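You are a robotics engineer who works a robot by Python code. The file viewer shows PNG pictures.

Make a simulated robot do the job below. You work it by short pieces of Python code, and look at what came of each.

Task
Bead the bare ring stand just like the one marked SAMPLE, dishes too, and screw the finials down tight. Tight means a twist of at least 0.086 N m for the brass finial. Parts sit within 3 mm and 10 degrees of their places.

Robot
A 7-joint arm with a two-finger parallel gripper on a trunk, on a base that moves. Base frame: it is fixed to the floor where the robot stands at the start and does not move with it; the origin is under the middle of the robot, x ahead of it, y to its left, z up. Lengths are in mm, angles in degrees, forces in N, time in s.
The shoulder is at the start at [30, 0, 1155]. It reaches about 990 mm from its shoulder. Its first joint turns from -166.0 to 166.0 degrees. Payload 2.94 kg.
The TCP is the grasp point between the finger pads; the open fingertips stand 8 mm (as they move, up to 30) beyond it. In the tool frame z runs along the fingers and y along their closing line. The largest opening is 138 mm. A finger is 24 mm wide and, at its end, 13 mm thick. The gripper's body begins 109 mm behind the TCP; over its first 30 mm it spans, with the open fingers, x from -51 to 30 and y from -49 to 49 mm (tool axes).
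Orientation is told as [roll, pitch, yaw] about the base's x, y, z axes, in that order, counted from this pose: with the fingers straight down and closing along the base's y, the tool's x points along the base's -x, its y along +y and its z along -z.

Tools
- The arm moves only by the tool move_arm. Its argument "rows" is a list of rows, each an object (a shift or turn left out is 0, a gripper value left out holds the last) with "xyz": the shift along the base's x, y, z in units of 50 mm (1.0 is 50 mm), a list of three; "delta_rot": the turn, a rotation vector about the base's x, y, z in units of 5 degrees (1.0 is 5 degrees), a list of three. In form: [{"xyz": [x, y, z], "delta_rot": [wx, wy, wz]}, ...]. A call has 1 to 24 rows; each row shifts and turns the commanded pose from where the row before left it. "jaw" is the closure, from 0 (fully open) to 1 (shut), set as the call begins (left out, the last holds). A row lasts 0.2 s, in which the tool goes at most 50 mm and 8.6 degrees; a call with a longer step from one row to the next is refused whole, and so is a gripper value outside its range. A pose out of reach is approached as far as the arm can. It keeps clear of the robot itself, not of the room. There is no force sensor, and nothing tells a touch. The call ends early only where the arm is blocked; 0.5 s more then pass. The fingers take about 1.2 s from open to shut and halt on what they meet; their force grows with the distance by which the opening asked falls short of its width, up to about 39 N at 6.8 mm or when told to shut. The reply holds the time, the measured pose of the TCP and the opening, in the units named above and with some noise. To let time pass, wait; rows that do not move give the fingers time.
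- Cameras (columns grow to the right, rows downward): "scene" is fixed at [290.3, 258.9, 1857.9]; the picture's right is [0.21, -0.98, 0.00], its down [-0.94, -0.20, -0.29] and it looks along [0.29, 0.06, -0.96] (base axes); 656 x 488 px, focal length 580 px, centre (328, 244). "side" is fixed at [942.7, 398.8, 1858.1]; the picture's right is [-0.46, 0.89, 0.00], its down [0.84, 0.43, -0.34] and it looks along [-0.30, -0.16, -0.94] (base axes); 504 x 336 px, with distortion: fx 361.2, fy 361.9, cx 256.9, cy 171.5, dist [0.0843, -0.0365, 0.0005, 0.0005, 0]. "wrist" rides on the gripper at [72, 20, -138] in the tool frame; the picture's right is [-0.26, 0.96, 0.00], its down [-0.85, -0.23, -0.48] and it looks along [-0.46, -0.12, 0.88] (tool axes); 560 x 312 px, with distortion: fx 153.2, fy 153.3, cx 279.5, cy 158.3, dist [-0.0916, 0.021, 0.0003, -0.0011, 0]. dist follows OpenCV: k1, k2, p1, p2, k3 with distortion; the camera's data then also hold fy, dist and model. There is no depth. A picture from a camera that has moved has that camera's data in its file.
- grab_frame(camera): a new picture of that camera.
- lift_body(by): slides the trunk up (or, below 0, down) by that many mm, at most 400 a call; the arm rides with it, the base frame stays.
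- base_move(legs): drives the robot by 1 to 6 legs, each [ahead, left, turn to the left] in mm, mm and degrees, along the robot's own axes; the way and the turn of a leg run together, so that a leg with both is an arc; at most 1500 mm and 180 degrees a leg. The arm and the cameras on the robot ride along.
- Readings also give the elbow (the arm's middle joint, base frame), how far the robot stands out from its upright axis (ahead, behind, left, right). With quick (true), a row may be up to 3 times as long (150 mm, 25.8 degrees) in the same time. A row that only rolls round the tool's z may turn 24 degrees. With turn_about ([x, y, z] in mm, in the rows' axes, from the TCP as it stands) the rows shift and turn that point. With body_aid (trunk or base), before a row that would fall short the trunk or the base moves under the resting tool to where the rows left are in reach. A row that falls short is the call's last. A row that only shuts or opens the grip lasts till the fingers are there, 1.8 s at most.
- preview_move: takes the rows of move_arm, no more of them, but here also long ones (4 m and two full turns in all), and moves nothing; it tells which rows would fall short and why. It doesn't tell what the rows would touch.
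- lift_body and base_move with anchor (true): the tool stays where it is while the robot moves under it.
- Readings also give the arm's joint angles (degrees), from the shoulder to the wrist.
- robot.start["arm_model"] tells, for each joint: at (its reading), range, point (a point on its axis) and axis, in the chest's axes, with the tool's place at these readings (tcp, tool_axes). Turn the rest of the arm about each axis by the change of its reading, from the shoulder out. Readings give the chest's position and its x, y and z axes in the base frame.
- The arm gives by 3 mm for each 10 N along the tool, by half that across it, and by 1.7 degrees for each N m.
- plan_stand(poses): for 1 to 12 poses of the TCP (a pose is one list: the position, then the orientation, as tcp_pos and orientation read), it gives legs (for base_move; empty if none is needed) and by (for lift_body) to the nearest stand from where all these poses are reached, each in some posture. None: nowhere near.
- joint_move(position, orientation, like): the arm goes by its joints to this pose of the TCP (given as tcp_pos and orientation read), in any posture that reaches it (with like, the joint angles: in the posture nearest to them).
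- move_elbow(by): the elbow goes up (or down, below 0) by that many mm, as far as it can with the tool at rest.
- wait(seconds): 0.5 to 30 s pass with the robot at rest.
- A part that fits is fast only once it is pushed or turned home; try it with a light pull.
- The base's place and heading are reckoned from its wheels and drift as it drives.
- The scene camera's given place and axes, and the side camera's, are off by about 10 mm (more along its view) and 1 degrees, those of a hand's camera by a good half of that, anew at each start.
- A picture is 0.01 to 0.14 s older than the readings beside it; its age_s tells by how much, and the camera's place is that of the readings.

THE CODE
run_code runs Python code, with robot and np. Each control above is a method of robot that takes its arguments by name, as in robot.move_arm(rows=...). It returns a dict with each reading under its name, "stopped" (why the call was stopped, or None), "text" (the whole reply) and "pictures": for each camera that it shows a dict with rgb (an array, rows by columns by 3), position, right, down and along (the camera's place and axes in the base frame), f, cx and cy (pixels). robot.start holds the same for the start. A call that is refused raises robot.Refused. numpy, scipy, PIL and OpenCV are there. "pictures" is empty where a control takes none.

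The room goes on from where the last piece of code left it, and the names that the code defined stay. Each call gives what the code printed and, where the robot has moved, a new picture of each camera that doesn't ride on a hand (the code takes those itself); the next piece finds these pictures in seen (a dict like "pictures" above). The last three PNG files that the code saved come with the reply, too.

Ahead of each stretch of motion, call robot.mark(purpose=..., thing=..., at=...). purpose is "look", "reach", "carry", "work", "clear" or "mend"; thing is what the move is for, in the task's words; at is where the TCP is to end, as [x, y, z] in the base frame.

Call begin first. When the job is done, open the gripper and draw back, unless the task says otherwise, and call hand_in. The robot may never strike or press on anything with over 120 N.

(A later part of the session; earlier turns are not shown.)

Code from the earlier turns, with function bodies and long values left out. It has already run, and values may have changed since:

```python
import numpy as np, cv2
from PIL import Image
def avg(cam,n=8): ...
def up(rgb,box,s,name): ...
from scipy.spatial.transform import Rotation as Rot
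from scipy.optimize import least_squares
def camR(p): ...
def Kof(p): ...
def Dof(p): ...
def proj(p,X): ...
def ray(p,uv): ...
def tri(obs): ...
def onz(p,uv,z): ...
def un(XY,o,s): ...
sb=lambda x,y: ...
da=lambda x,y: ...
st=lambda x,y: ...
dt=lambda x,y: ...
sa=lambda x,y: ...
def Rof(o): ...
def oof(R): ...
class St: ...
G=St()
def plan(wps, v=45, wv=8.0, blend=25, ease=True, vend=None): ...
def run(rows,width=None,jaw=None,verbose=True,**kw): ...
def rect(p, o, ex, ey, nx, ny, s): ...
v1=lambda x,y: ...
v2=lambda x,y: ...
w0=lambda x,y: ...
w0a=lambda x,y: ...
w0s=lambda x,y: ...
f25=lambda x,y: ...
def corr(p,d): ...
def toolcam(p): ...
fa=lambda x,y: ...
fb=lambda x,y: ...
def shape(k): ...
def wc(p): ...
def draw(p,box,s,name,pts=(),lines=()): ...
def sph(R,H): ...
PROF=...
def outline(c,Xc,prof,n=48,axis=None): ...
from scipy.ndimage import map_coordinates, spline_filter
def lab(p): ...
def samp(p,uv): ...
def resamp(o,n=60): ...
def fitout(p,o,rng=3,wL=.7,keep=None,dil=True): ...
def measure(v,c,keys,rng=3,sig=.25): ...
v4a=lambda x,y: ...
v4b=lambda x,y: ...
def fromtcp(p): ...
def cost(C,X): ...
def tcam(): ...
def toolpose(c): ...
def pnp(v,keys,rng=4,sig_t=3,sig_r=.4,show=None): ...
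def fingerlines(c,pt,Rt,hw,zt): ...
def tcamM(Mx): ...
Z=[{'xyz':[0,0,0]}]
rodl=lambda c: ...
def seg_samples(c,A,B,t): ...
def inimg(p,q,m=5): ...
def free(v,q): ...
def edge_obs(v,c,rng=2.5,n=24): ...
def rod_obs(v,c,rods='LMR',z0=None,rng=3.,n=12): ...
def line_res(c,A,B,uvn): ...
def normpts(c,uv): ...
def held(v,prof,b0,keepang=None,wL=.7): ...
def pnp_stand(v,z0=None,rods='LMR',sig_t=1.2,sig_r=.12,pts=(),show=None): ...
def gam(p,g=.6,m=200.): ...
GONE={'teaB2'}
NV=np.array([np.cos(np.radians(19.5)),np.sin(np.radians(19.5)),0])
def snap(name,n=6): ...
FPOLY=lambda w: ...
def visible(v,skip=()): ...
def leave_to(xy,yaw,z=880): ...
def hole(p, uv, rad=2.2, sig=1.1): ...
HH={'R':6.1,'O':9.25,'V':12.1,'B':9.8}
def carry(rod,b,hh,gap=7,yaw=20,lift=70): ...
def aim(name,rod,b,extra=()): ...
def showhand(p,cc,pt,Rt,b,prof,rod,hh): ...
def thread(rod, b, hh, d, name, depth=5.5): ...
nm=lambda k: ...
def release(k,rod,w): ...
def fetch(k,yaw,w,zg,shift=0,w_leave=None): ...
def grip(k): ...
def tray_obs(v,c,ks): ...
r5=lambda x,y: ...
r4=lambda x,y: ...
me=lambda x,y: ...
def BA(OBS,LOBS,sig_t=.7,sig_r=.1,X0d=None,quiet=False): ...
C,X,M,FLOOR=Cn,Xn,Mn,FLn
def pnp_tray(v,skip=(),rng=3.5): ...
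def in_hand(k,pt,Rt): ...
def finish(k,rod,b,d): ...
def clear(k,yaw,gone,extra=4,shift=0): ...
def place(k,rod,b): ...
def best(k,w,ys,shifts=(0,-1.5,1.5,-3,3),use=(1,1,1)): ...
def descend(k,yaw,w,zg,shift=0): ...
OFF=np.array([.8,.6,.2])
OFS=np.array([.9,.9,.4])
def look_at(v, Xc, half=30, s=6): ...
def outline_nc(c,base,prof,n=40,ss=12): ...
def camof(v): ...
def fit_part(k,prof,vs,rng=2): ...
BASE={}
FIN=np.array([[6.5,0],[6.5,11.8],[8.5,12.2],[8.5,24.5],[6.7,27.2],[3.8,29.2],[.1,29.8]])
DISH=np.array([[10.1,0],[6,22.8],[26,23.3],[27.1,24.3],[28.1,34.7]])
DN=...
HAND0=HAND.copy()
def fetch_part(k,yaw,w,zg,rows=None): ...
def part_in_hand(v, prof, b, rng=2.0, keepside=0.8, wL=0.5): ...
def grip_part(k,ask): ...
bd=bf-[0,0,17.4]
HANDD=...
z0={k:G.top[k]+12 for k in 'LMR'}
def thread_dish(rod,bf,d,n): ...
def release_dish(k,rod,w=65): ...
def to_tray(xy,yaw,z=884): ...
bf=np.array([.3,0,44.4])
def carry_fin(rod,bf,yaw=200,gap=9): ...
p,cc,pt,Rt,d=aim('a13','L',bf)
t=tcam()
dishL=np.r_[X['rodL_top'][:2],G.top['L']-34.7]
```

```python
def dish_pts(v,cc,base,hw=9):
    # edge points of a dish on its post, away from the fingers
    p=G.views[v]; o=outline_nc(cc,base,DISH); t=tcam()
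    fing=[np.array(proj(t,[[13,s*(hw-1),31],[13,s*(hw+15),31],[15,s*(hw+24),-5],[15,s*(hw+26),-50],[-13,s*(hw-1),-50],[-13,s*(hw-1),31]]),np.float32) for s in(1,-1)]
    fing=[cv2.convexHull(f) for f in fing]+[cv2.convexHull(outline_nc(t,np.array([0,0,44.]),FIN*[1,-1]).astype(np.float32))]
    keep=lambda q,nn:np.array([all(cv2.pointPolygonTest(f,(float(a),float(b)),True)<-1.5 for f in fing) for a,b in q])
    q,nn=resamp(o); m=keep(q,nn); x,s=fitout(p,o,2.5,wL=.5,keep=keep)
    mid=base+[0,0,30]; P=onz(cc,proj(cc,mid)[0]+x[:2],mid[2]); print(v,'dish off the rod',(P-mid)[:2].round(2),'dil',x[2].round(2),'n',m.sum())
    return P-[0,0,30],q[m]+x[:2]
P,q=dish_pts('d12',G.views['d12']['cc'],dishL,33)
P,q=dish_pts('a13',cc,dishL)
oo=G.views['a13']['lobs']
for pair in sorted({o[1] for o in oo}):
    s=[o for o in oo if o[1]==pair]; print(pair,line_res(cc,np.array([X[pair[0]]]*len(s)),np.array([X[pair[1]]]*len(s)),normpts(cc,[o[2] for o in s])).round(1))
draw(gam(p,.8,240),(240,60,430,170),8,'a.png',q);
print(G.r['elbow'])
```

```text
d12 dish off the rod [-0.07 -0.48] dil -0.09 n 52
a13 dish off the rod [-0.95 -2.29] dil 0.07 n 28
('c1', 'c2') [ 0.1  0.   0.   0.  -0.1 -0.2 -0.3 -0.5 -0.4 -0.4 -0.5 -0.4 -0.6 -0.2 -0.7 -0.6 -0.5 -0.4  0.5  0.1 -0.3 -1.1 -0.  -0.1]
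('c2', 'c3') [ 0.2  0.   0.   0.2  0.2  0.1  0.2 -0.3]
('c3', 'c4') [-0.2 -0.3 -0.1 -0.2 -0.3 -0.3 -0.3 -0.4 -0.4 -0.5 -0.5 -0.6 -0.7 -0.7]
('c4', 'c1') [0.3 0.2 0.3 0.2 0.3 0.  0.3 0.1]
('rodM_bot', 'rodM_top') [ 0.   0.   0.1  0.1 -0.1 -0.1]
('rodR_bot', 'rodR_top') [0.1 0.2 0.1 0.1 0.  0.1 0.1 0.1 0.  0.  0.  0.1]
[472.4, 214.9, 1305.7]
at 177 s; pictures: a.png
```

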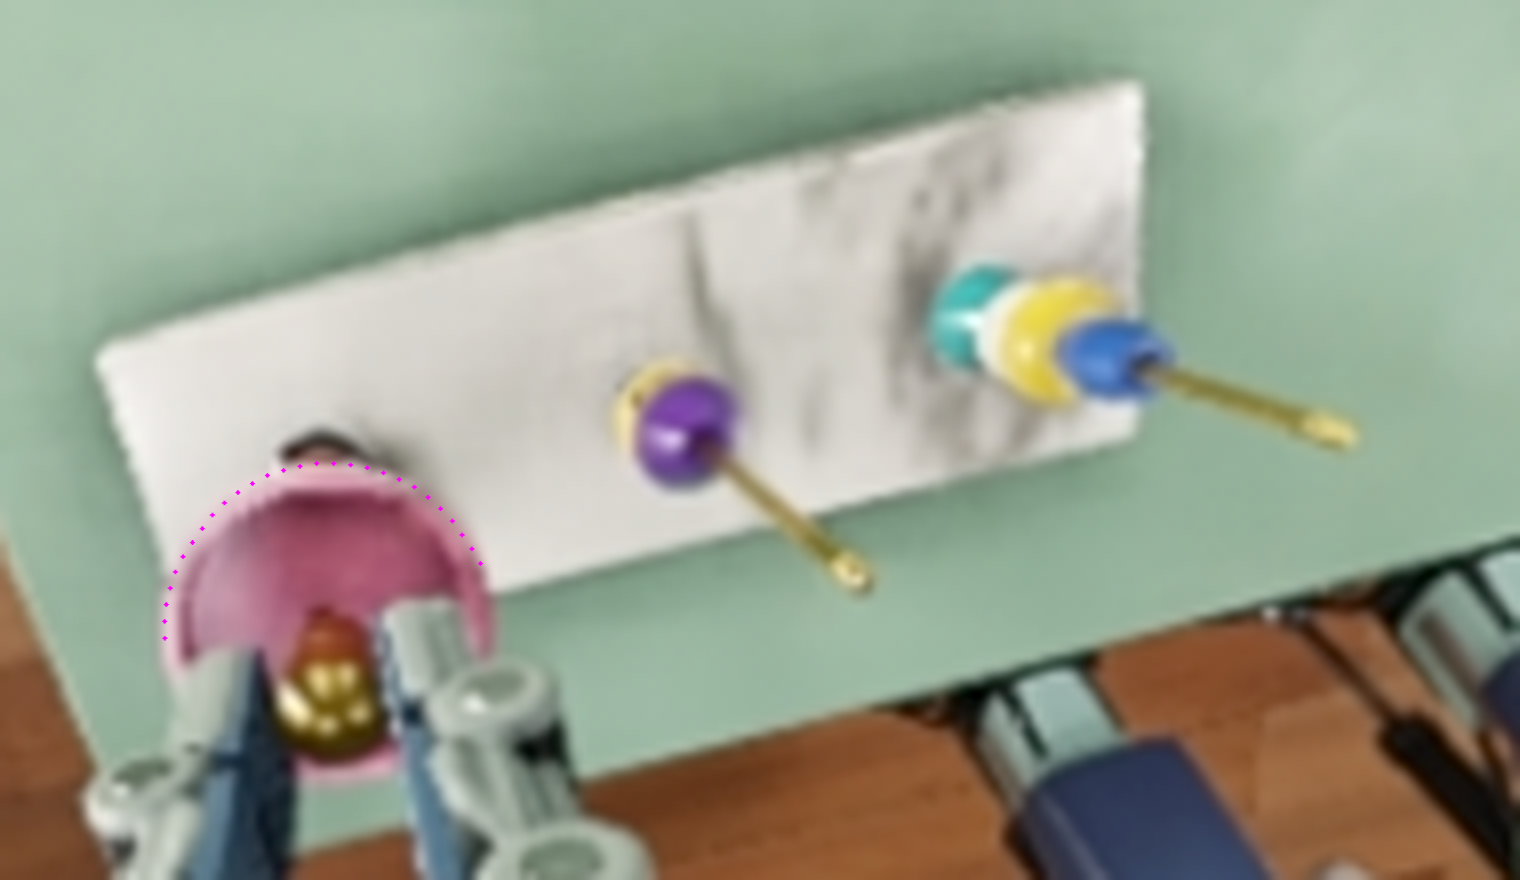

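```python
STACK={'L':['blkR','redO','whiV','teaB'],'M':['bluV','yelR','purB'],'R':['teaB','whiO','yelR','bluV']}
def stack_out(cc,rods='LMR'):
    L=[]
    for r_ in rods:
        z=819.5
        for k in STACK[r_]:
            h=HH[k[3]]; L.append(outline(cc,np.r_[X['rod%s_top'%r_][:2],z+h],PROF[k[3]])); z+=2*h
    return L
def stand_out(cc):
    P=[X[k] for k in('c1','c2','c3','c4','c1')]; return [proj(cc,np.concatenate([np.linspace(a,b,12) for a,b in zip(P[:-1],P[1:])]))]
draw(gam(p,.8,240),(240,60,430,170),8,'a.png',[proj(cc,X['rod%s_top'%k])[0] for k in 'LMR'],stack_out(cc)+stand_out(cc));
c2=G.views['t11e']['cc']
draw(gam(G.views['t11e'],.8,240),(125,90,335,220),7.3,'b.png',[proj(c2,X['rod%s_top'%k])[0] for k in 'LMR'],stack_out(c2)+stand_out(c2));
print(G.views['a13']['ori'],G.r['orientation'],oof(toolpose(cc)[1]))
```

```text
[  -0.032   -0.118 -159.97 ] [-0.1, -0.1, -159.9] [  -0.158   -0.152 -159.538]
at 177 s; pictures: a.png, b.png
```

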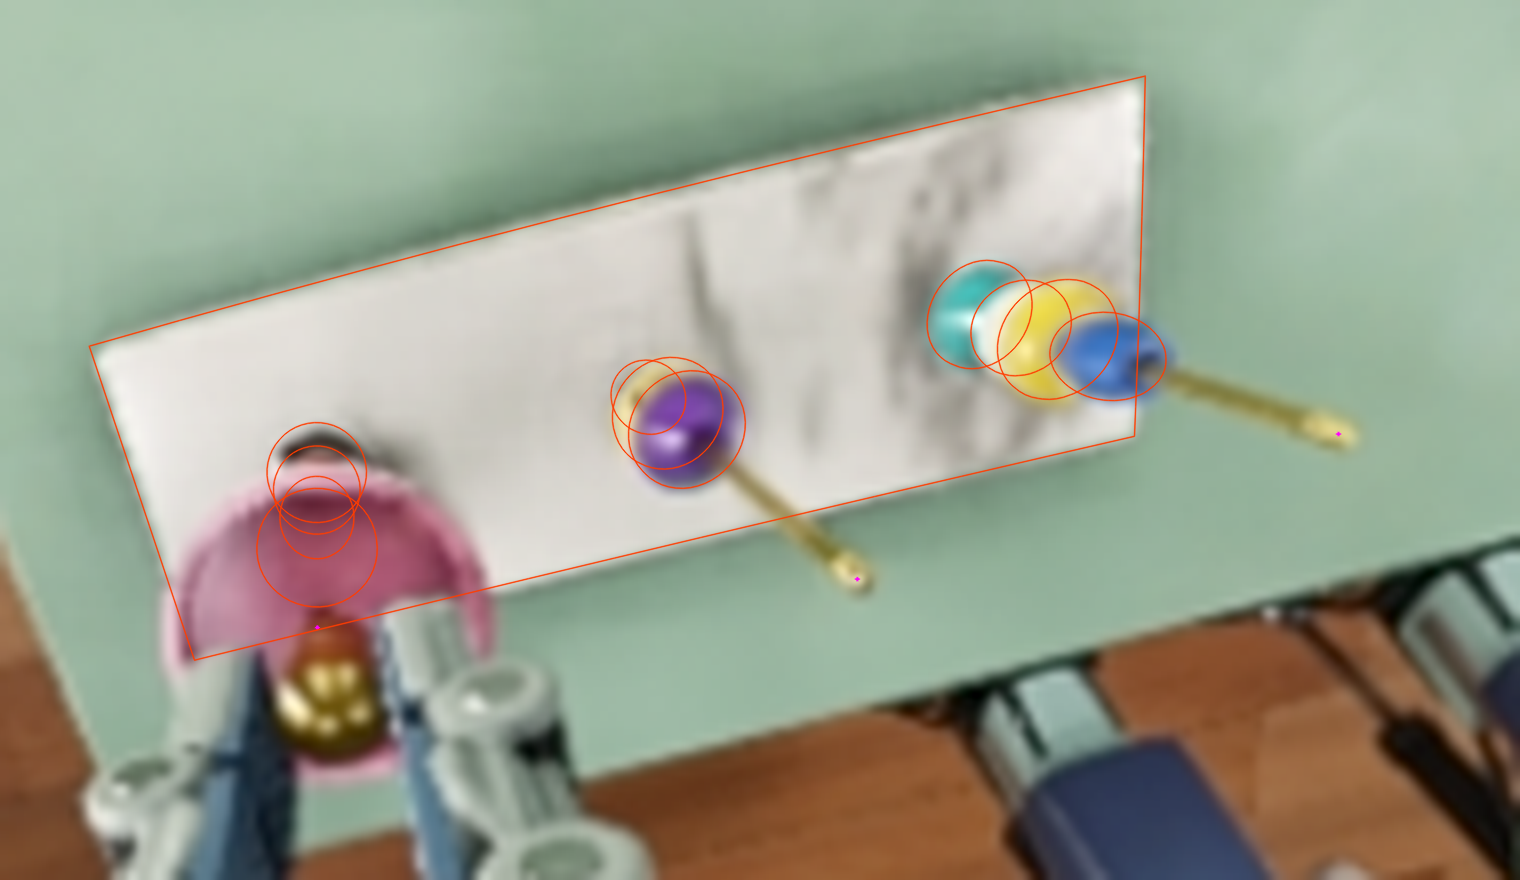

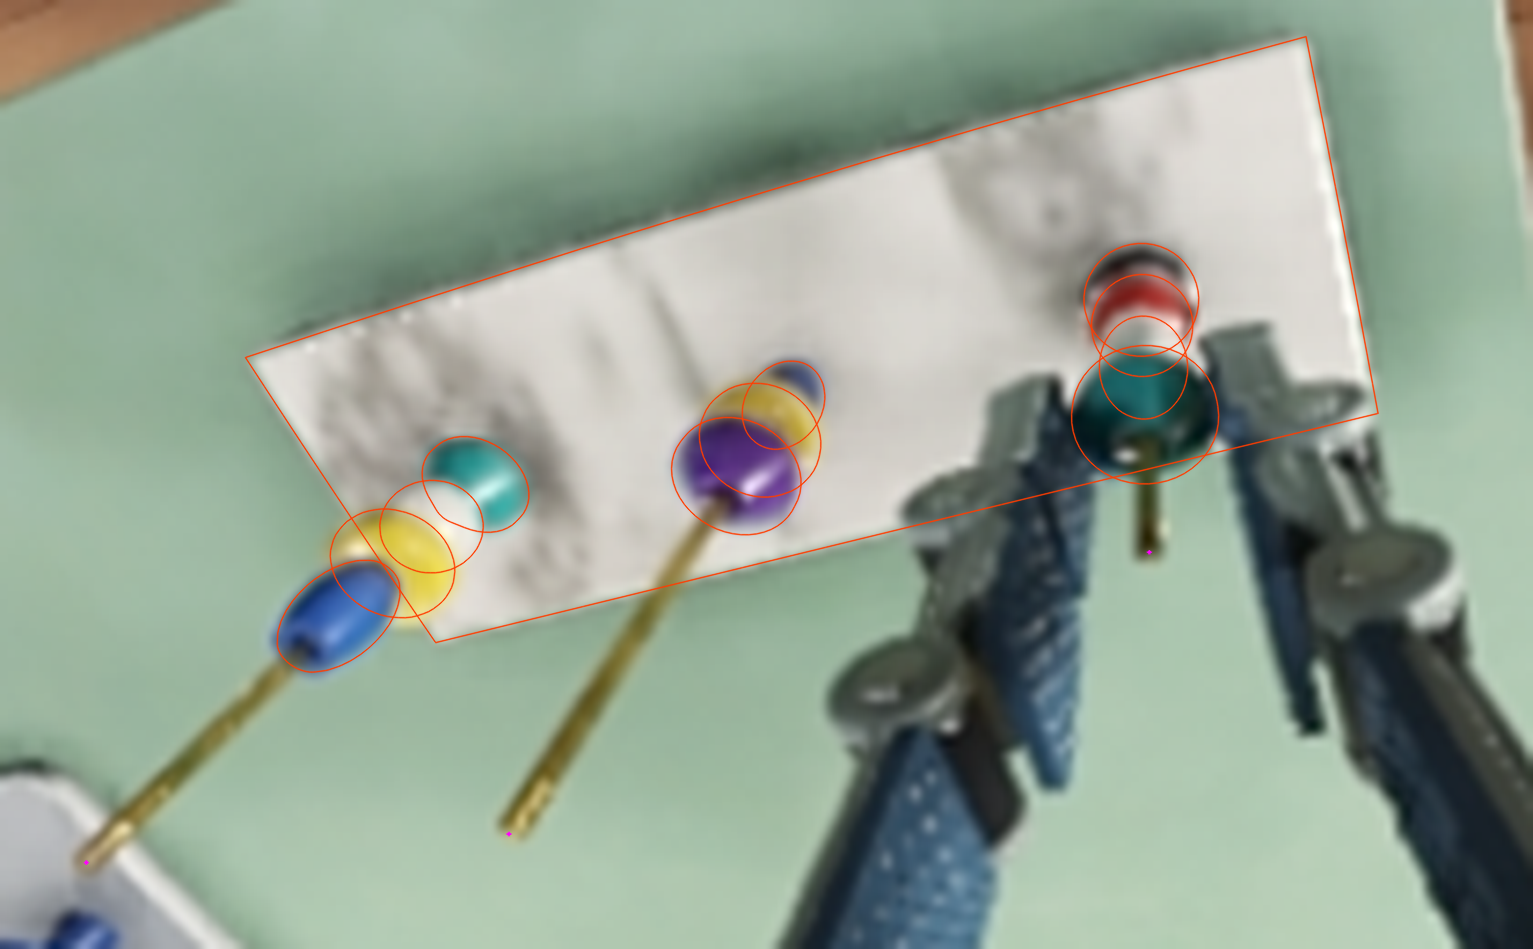

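```python
DOFF={'L':np.array([-.05,-.35,0])}; DISHZ={'L':G.top['L']-34.7}
def pnp_post(v,rod,sig_t=1.2,sig_r=.1,quiet=False):
    p=G.views[v]; c=wc(p); cc=c; z0={k:G.top[k]+12 for k in 'LMR'}; cen=np.mean([X[k] for k in('c1','c2','c3','c4')],0)
    for it in range(2):
        oo=[]
        for o in edge_obs(v,cc,rng=3 if it==0 else 2.5):
            A,B=X[o[1][0]],X[o[1][1]]; m=(A+B)/2-cen; m/=np.linalg.norm(m); out=(cc['position']-A)@m
            if out>4 and o[1]!=('c3','c4'): continue
            oo.append(o[:3]+(.5,))
        oo+=rod_obs(v,cc,'LMR',z0,rng=3 if it==0 else 2.2); pts=[]
        for r_ in DISHZ:
            base=np.r_[X['rod%s_top'%r_][:2],DISHZ[r_]]+DOFF.get(r_,0)
            if r_!=rod and not(inimg(p,proj(cc,base+[0,0,30]),30)[0] and cv2.pointPolygonTest(HAND0,tuple(float(a) for a in proj(cc,base+[0,0,30])[0]),True)<-15): continue
            import io,contextlib
            with contextlib.redirect_stdout(io.StringIO()): P,q=dish_pts(v,cc,base,p['width']/2)
            pts.append((base+[0,0,30],proj(cc,P+[0,0,30])[0],.2 if r_==rod else .5))
        A=np.array([X[o[1][0]] for o in oo]); B=np.array([X[o[1][1]] for o in oo]); n=normpts(c,[o[2] for o in oo]); sg=np.array([o[3] for o in oo])
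        def f(d):
            q=corr(c,d); return np.r_[line_res(q,A,B,n)/sg,np.concatenate([(proj(q,P)[0]-uv)/s for P,uv,s in pts]+[[]]),d[:3]/sig_t,d[3:]/sig_r]
        s=least_squares(f,np.zeros(6),loss='soft_l1',f_scale=1.5); cc=corr(c,s.x)
    pt,Rt=toolpose(cc); p['cc']=cc; p['lobs']=oo
    dy=(oof(Rt)[2]-oof(p['cR'])[2]+180)%360-180
    print(v,'vis',pt.round(2),oof(Rt).round(2),'vis-cmd',(pt-p['cmd']).round(2),'dyaw',round(dy,2),'rms',np.sqrt(np.mean(line_res(cc,A,B,n)**2)).round(2),len(oo),'dish res',[(uv-proj(cc,P)[0]).round(1).tolist() for P,uv,s in pts])
    return cc,pt,Rt
cc,pt,Rt=pnp_post('a13','L'); d=X['rodL_top']-(pt+Rt@bf); print(d)
```

```text
a13 vis [438.96 560.87 980.6 ] [   0.05   -0.07 -159.94] vis-cmd [ 1.44 -0.18  0.7 ] dyaw 0.06 rms 0.1 50 dish res [[0.3, -0.2]]
[-0.498  1.136 -9.302]
at 177 s; pictures: none, as the robot has not moved
```

```python
def fin_state(name,rod,bf,show=True):
    p=snap(name,8); cc,pt,Rt=pnp_post(name,rod); b2=part_in_hand(name,FIN,bf)
    foot=pt+Rt@bf; print('  foot - rod top',(foot-X['rod%s_top'%rod]).round(2),'foot above dish floor',round(foot[2]-DISHZ[rod]-25.7,2),'q7',G.r['joint angles'][6],'w',G.r['width'])
    if show: draw(gam(p,.7,230),(235,95,335,185),10,'a.png',[],[outline_nc(tcam(),bf,FIN*[1,-1])])
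    return p,cc,pt,Rt
run(plan([(G.cp+[-.3,1.1,-3],G.cR),(G.cp+[-.3,1.1,-12.3],G.cR)],v=4.5,blend=1))
p,cc,pt,Rt=fin_state('f1','L',bf)
```

```text
t 178.4 tcp [437.5, 561.7, 967.7] [-0.1, -0.2, -159.9] w 18.0 err [ 0.3 -0.5  0.1] q [-18.3, 64.0, 64.5, 71.3, -56.2, 77.0, -99.3] chest [212.1, -26.8, 1156.5]
f1 vis [438.78 562.11 969.  ] [   0.07   -0.15 -159.85] vis-cmd [ 1.56 -0.05  1.39] dyaw 0.15 rms 0.12 50 dish res [[0.2, -0.2]]
f1 outline in hand [ 0.4   0.14 44.4 ] dil -0.22
  foot - rod top [ 0.27  0.06 -2.3 ] foot above dish floor 4.9 q7 -99.3 w 18.0
at 178 s; pictures: scene, side, a.png
```

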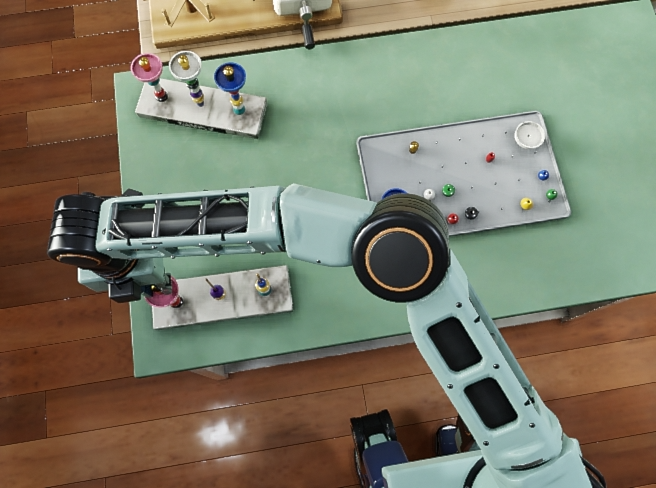

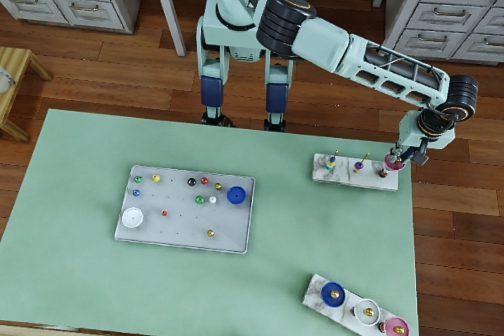

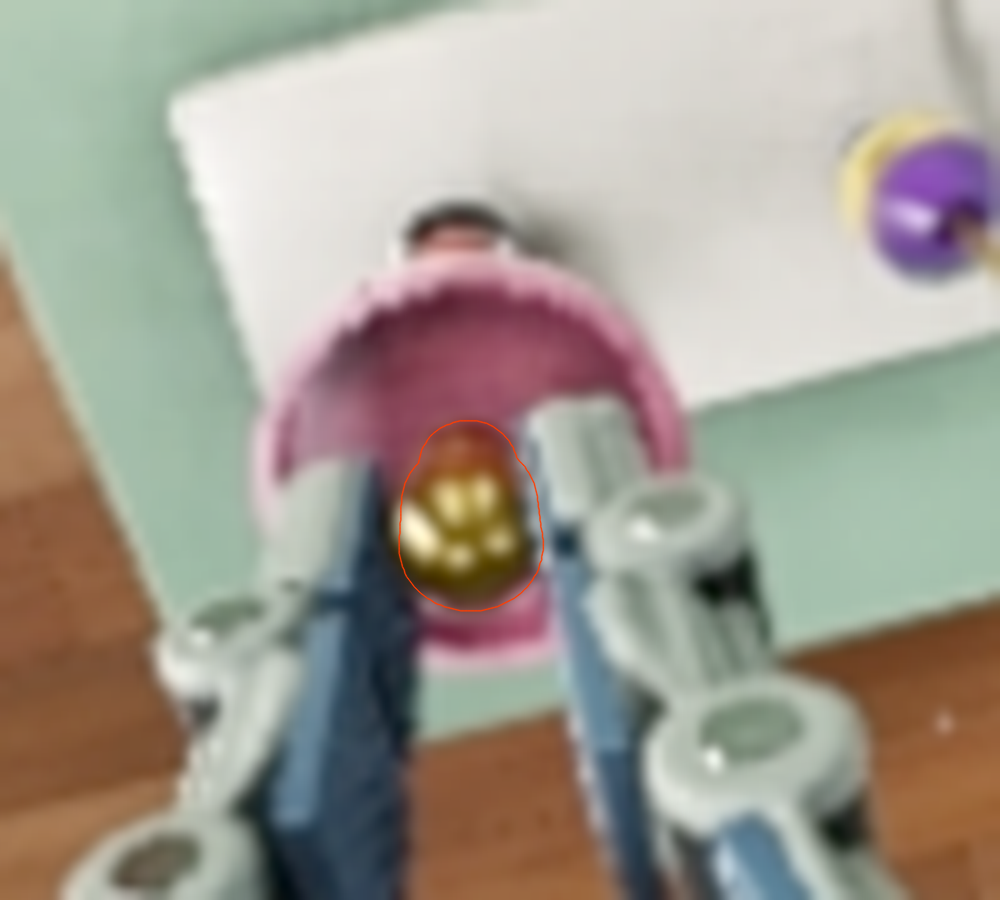

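```python
run(plan([(G.cp+[0,0,-2],G.cR)],v=1.1))
p,cc,pt,Rt=fin_state('f2','L',bf)
```

```text
t 179.0 tcp [436.1, 561.0, 967.0] [0.0, -0.3, -160.0] w 18.0 err [-1.1 -1.2  1.4] q [-18.2, 64.1, 64.5, 71.4, -56.2, 76.9, -99.2] chest [211.9, -27.1, 1156.6]
f2 vis [438.44 561.58 968.04] [   0.06   -0.21 -159.86] vis-cmd [ 1.22 -0.57  2.44] dyaw 0.14 rms 0.1 51 dish res [[0.1, -0.3]]
f2 outline in hand [ 0.64  0.2  44.4 ] dil -0.15
  foot - rod top [-0.12 -0.47 -3.26] foot above dish floor 3.94 q7 -99.2 w 18.0
at 179 s; pictures: scene, side, a.png
```

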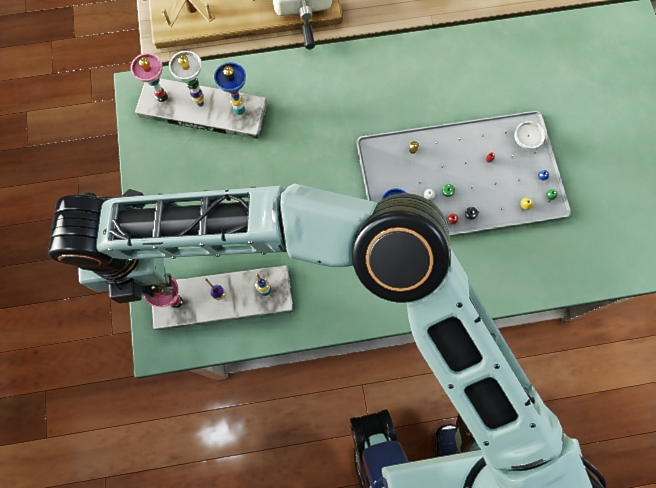

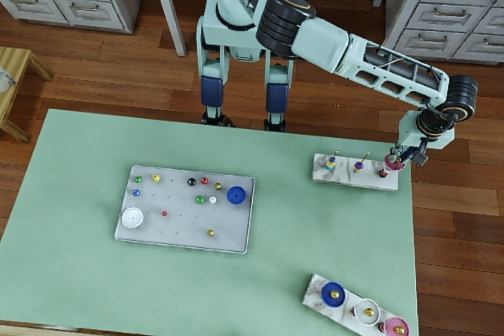

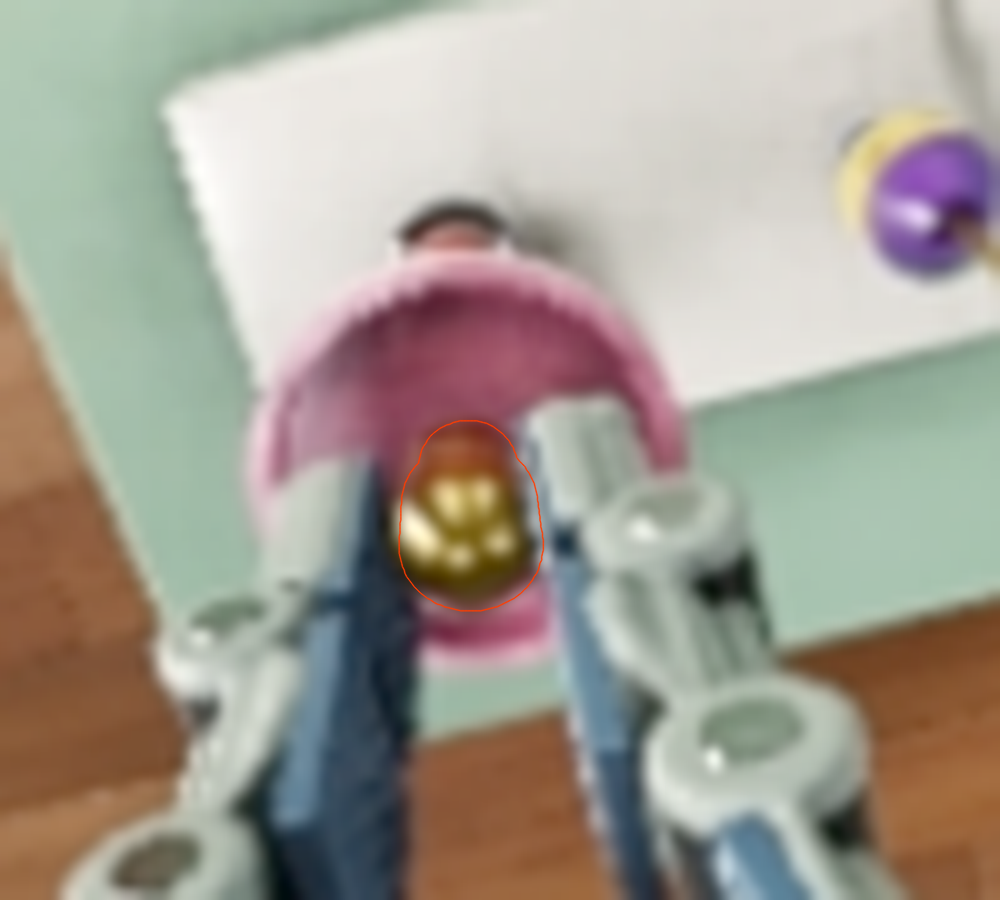

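```python
def twist(ang,e=(0,0),step=15,width=None,ease=True):
    n=int(np.ceil(abs(ang)/step)); w=np.ones(n+(1 if ease and n>2 else 0))
    if ease and n>2: w[0]=w[-1]=.5
    rows=[{'delta_rot':[0,0,float(ang*x/w.sum()/5)]} for x in w]; e=np.array([e[0],e[1],0.]); a=dict(rows=rows)
    if np.any(e): a['turn_about']=e.tolist()
    if width is not None: a['jaw']=1-width/138
    r=robot.move_arm(**a); G.r=r
    if r['stopped']: print('STOPPED',r['text']); raise RuntimeError('stopped')
    Rz=Rot.from_euler('z',ang,degrees=True).as_matrix(); G.cp=G.cp+e-Rz@e; G.cR=Rz@G.cR
    print('t',r['time'],'tcp',r['tcp_pos'],r['orientation'],'w',r['width'],'err',(np.array(r['tcp_pos'])-G.cp).round(1),'yaw err',round((r['orientation'][2]-oof(G.cR)[2]+180)%360-180,2),'q',r['joint angles'],'chest',r['chest position'])
robot.mark(purpose='work',thing='brass finial',at=[439,562,965])
twist(-180,(.4,-.25))
p,cc,pt,Rt=fin_state('f3','L',bf)
```

```text
t 182.0 tcp [437.3, 562.0, 968.5] [0.4, 0.1, 20.3] w 18.0 err [-0.7  0.3  2.9] yaw err 0.3 q [-30.7, 51.2, 34.0, 71.9, -28.4, 64.8, 67.2] chest [210.9, -25.8, 1154.4]
f3 vis [439.   562.   966.87] [ 0.38  0.09 20.29] vis-cmd [0.98 0.35 1.27] dyaw 0.29 rms 0.14 73 dish res [[0.0, -0.1]]
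f3 outline in hand [ 0.15 -0.14 44.4 ] dil 0.04
  foot - rod top [-0.15  0.1  -4.43] foot above dish floor 2.78 q7 67.2 w 18.0
at 182 s; pictures: scene, side, a.png
```

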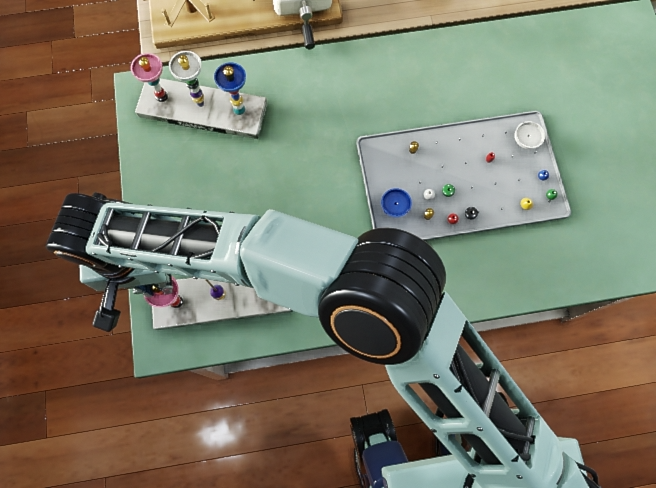

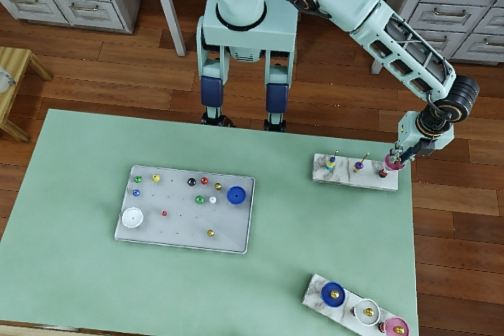

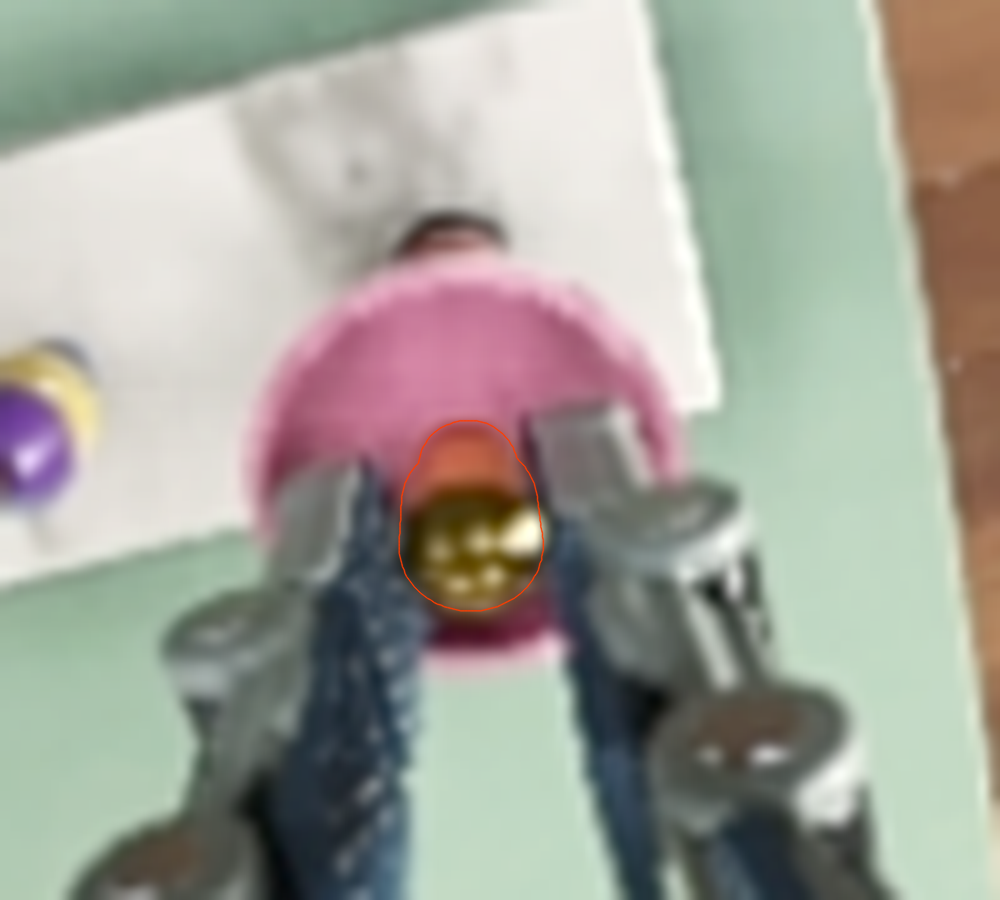

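```python
rows=[{'delta_rot':[0,0,-2]}]*16
print(robot.preview_move(rows=rows)['text'])
twist(-95,(.2,.1))
p,cc,pt,Rt=fin_state('f4','L',bf)
draw(p,(100,0,460,250),4,'b.png',[o[2] for o in p['lobs']]);
print(robot.preview_move(rows=[{'delta_rot':[0,0,4]}]*21)['text'])
```

```text
every row is in reach
t 183.9 tcp [438.0, 560.7, 968.1] [-0.1, -0.1, -75.0] w 18.0 err [-0.1 -1.3  2.5] yaw err 0.0 q [-41.6, 47.7, 14.3, 71.5, -11.8, 62.4, 153.0] chest [211.1, -26.5, 1155.4]
f4 vis [439.24 560.95 966.35] [ -0.14  -0.1  -75.02] vis-cmd [ 1.1  -1.01  0.75] dyaw -0.02 rms 0.16 12 dish res [[-0.1, -0.0]]
f4 outline in hand [ 0.22 -0.24 44.4 ] dil -0.02
  foot - rod top [ 0.37 -0.92 -4.95] foot above dish floor 2.25 q7 153.0 w 18.0
would fall short: row 18, 19, 20, 21 (row 18: joint 7 at its end (1 is at the shoulder); short by 0.0 mm and 5.0 degrees; another posture of the arm reaches the last pose; with body_aid the robot looks for a place from which the rows are in reach)
at 184 s; pictures: scene, side, a.png, b.png
```

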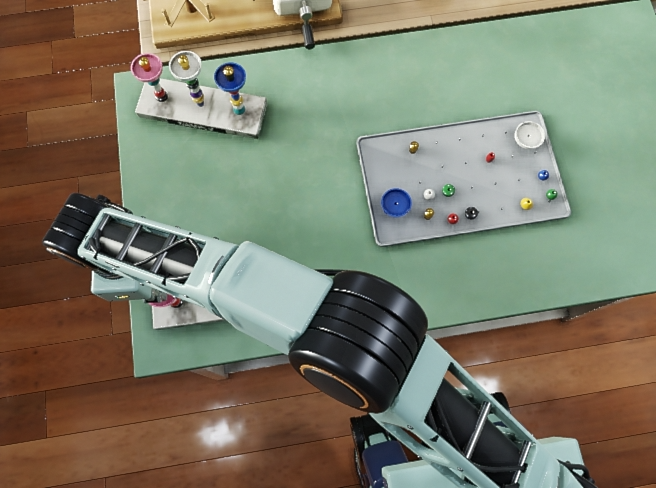

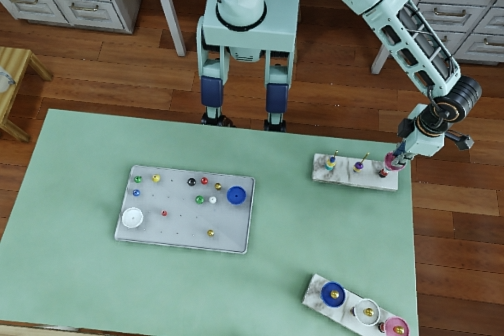

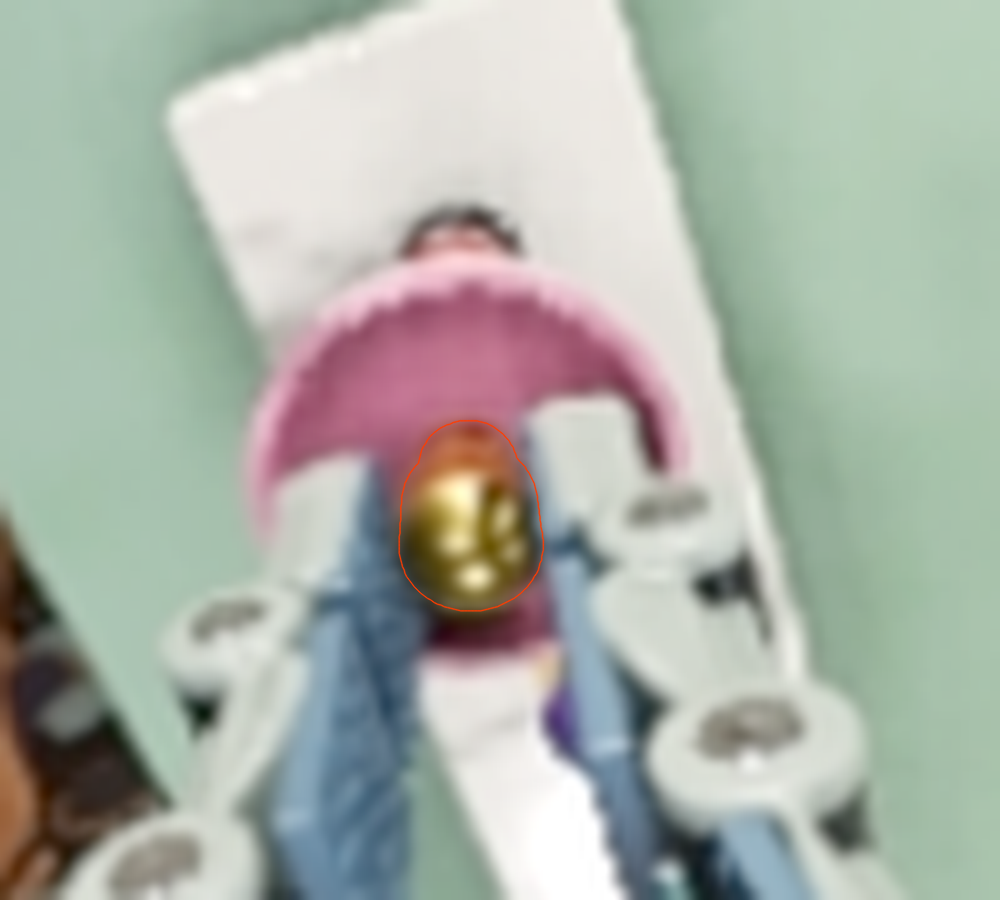

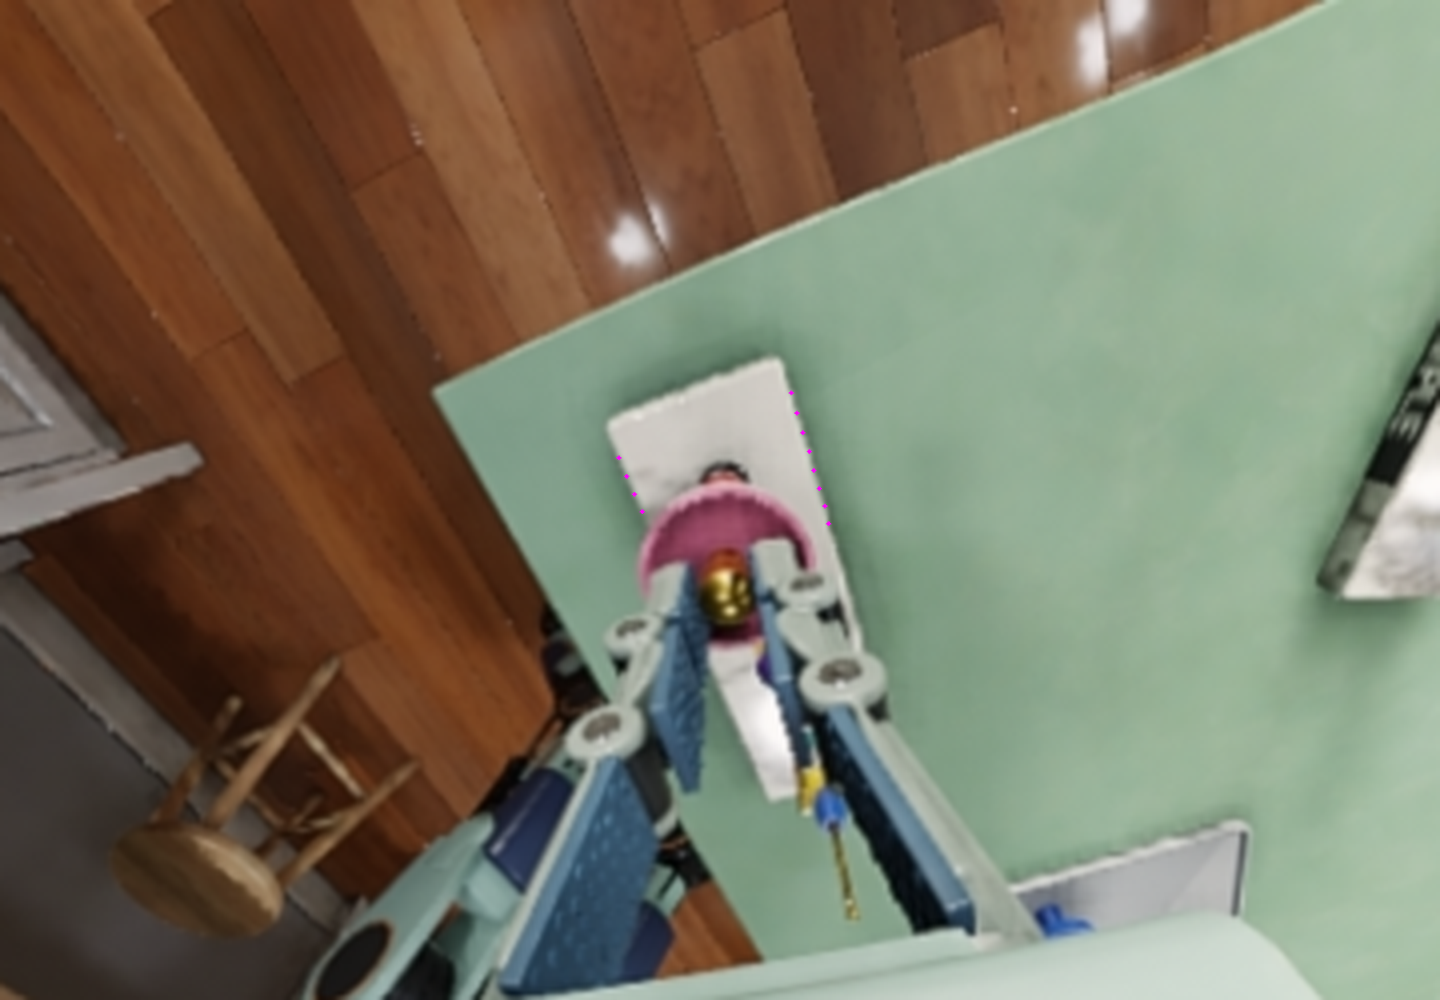

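```python
from scipy.ndimage import gaussian_filter
TABZ=797.5
tab=np.array([onz(C['S'],uv,TABZ)[:2] for uv in [(134,376),(115,72),(640,0)]]+[onz(C['D'],(49,110),TABZ)[:2]],np.float32)
tab=np.array([tab[0],tab[1],tab[1]+(tab[3]-tab[0]),tab[3]],np.float32)
def rel_motion(va,vb,quiet=False):
    pa,pb=G.views[va],G.views[vb]; ca=pa.get('cc') or wc(pa)
    def prep(p): g=np.log(p['rgb'].astype(float)@[.4,.4,.2]+12); return gaussian_filter(g,.8)-gaussian_filter(g,5)
    A,B=prep(pa),prep(pb); gy,gx=np.gradient(A); mag=np.hypot(gx,gy)
    mask=np.ones(A.shape,np.uint8); cv2.fillPoly(mask,[np.array([[238,120],[325,110],[360,160],[395,215],[420,215],[505,312],[105,312],[140,255],[200,240],[215,175]],np.int32)],0); mask[:6]=0; mask[-6:]=0; mask[:,:30]=0; mask[:,-30:]=0
    ys,xs=np.nonzero((mag>.012)&(mask>0)); i=np.random.RandomState(0).permutation(len(xs))[:9000]; uv=np.c_[xs[i],ys[i]].astype(float)
    n=normpts(ca,uv); D=np.c_[n,np.ones(len(n))]@camR(ca); ok=D[:,2]<-.35; D=D[ok]; uv=uv[ok]
    hit=lambda z:ca['position']+D*((z-ca['position'][2])/D[:,2])[:,None]
    ins=lambda P,poly,m:np.array([cv2.pointPolygonTest(poly,(float(a),float(b)),True)>-m for a,b in P[:,:2]])
    P=hit(0.); Pt=hit(TABZ); m=ins(Pt,tab,8); P[m]=Pt[m]; Pm=hit(819.5); m2=ins(Pm,np.array([X[k][:2] for k in('c1','c2','c3','c4')],np.float32),4); P[m2]=Pm[m2]
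    near=np.min([np.linalg.norm(hit(z)[:,:2]-X['rod%s_top'%k][:2],axis=1) for k in 'LMR' for z in range(830,985,12)],0)<30
    near|=np.linalg.norm(hit(500.)[:,:2]-[211,-26],axis=1)<330
    P=P[~near]; uv=uv[~near]; a=A[uv[:,1].astype(int),uv[:,0].astype(int)]; Bs=spline_filter(B,3); off=uv-proj(ca,P)
    def f(d):
        q=proj(corr(ca,d),P)+off; return map_coordinates(Bs,[q[:,1],q[:,0]],prefilter=False,mode='nearest')-a
    s=least_squares(f,np.zeros(6),loss='cauchy',f_scale=.015,x_scale=[1,1,1,.1,.1,.1],diff_step=None)
    p0,R0_=toolpose(ca); p1,R1=toolpose(corr(ca,s.x)); rv=np.degrees(Rot.from_matrix(R1@R0_.T).as_rotvec())
    if not quiet: print(va,'->',vb,'moved',(p1-p0).round(2),'turned',rv.round(3),'n',len(P),'res',np.median(np.abs(s.fun)).round(4))
    return p1-p0,rv
rel_motion('f1','f2'); rel_motion('g13','c13')
run(plan([(G.cp+[0,0,2.5],G.cR)],v=1.3))
p=snap('f5',8); rel_motion('f4','f5'); part_in_hand('f5',FIN,bf)
Image.fromarray(np.hstack([draw(gam(G.views[v],.7,230),(245,105,320,175),10,None) for v in('f4','f5')])).save('a.png')
```

```text
f1 -> f2 moved [-0.73 -0.58 -0.9 ] turned [0.041 0.019 0.014] n 7713 res 0.0076
g13 -> c13 moved [-0.15  0.02  0.12] turned [ 0.007 -0.019  0.002] n 9000 res 0.0031
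t 184.3 tcp [438.0, 560.7, 968.1] [-0.1, 0.0, -74.8] w 18.0 err [-0.1 -1.3 -0. ] q [-41.6, 47.7, 14.3, 71.5, -11.8, 62.4, 152.8] chest [211.2, -26.2, 1155.3]
f4 -> f5 moved [ 0.06  0.03 -0.01] turned [-0.013  0.01   0.09 ] n 8810 res 0.0057
f5 outline in hand [ 0.22 -0.19 44.4 ] dil -0.03
at 184 s; pictures: scene, side, a.png
```

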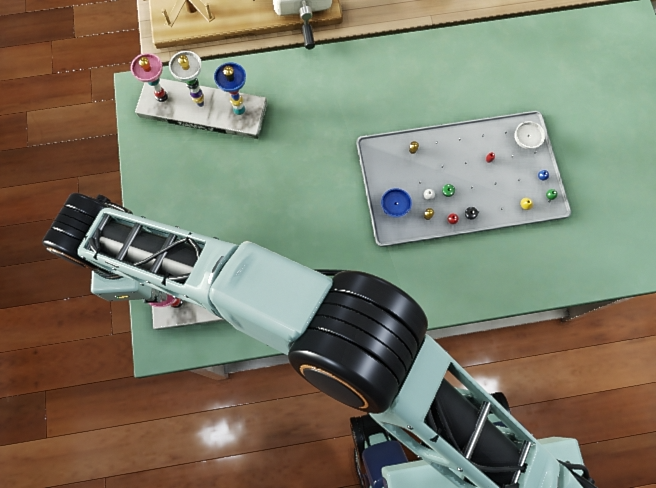

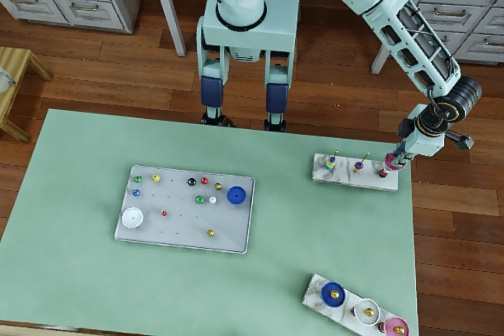

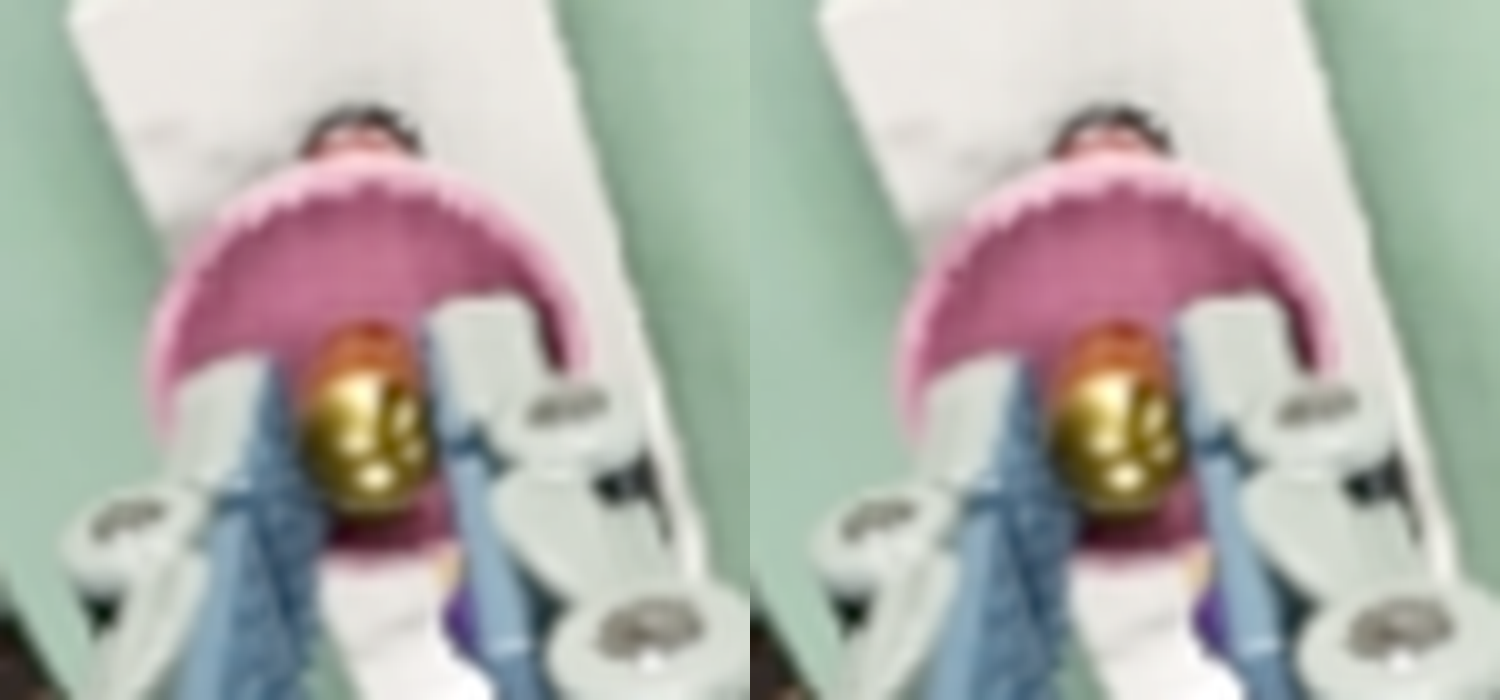

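```python
run(Z,width=26)
p=snap('f6',8); rel_motion('f5','f6')
Image.fromarray(np.hstack([draw(gam(G.views[v],.7,230),(245,105,320,175),10,None) for v in('f5','f6')])).save('a.png')
```

```text
t 185.1 tcp [439.5, 560.9, 968.5] [0.0, 0.0, -74.8] w 26.0 err [ 1.4 -1.1  0.4] q [-41.6, 47.6, 14.3, 71.5, -11.8, 62.5, 152.7] chest [211.4, -26.3, 1155.4]
f5 -> f6 moved [0.45 0.15 1.33] turned [-0.033 -0.007 -0.001] n 8808 res 0.0067
at 185 s; pictures: scene, side, a.png
```

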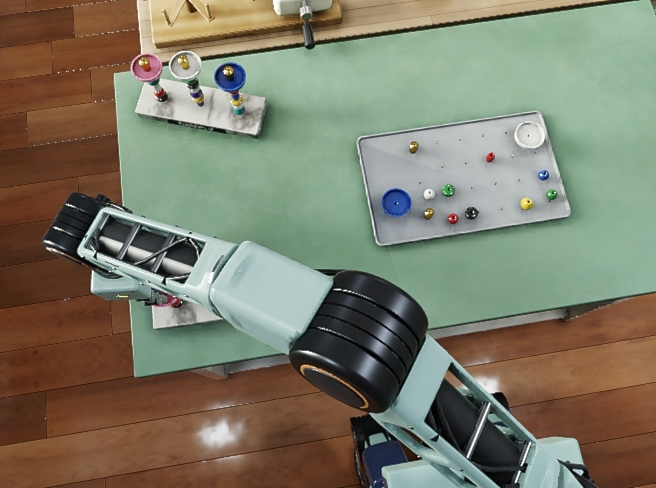

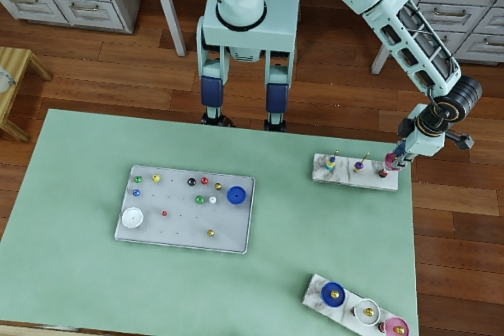

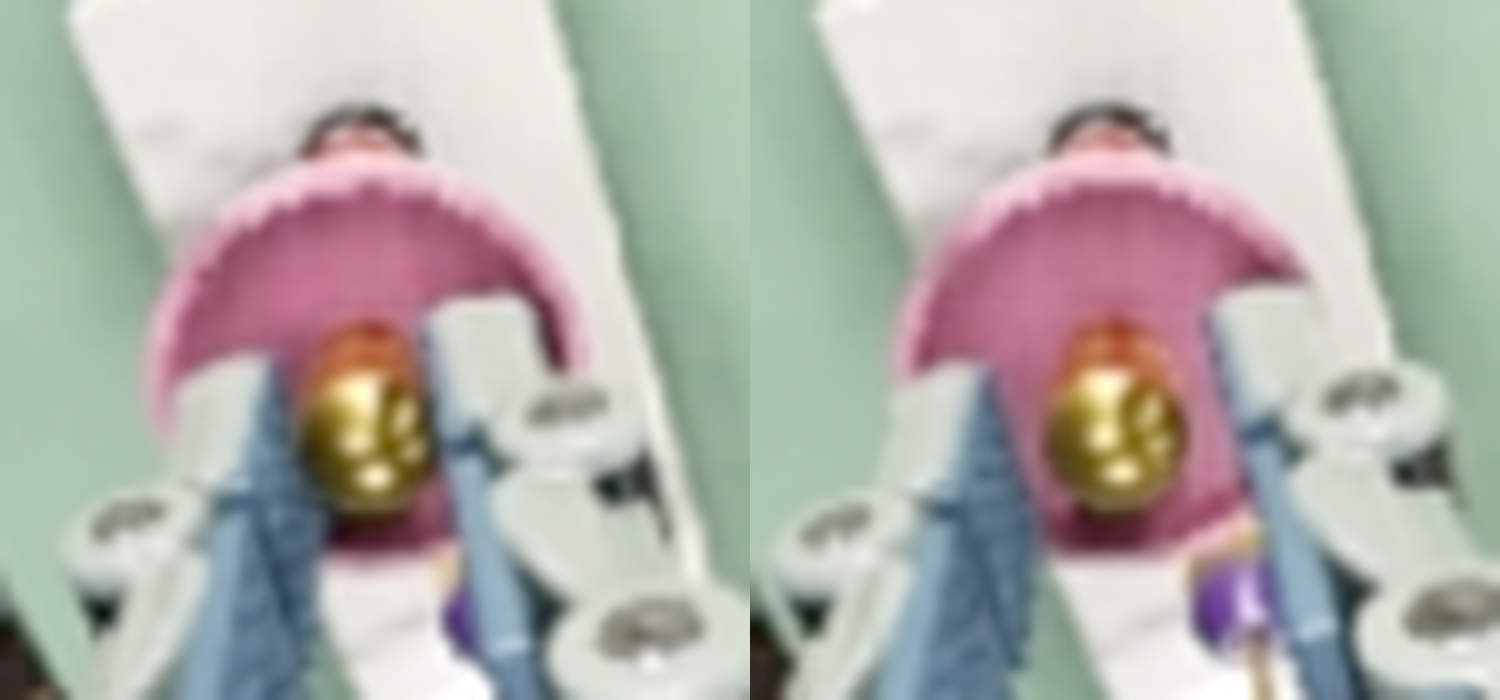

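```python
import inspect
print(FIN, DISH, G.top, G.cp, oof(G.cR), G.r['width'] , G.r.keys())
p=snap('f7',8)
draw(p,(180,60,400,220),5,'a.png')
Image.fromarray(seen['scene']['rgb']).save('b.png') if seen else None
```

```text
[[ 6.5  0. ]
 [ 6.5 11.8]
 [ 8.5 12.2]
 [ 8.5 24.5]
 [ 6.7 27.2]
 [ 3.8 29.2]
 [ 0.1 29.8]] [[10.1  0. ]
 [ 6.  22.8]
 [26.  23.3]
 [27.1 24.3]
 [28.1 34.7]] {'L': 928.7000000000002, 'M': 875.5000000000001, 'R': 894.0000000000001} [438.137 561.96  968.104] [  0.   0. -75.] 26.0 dict_keys(['stopped', 'text', 'time', 'tcp_pos', 'orientation', 'width', 'joint angles', 'elbow', "joints allow a turn about the tool's z of", 'trunk travel left (down, up)', 'robot x, y, heading', 'stands out', 'chest position', 'chest axes', 'pictures'])
at 185 s; pictures: a.png, b.png
```

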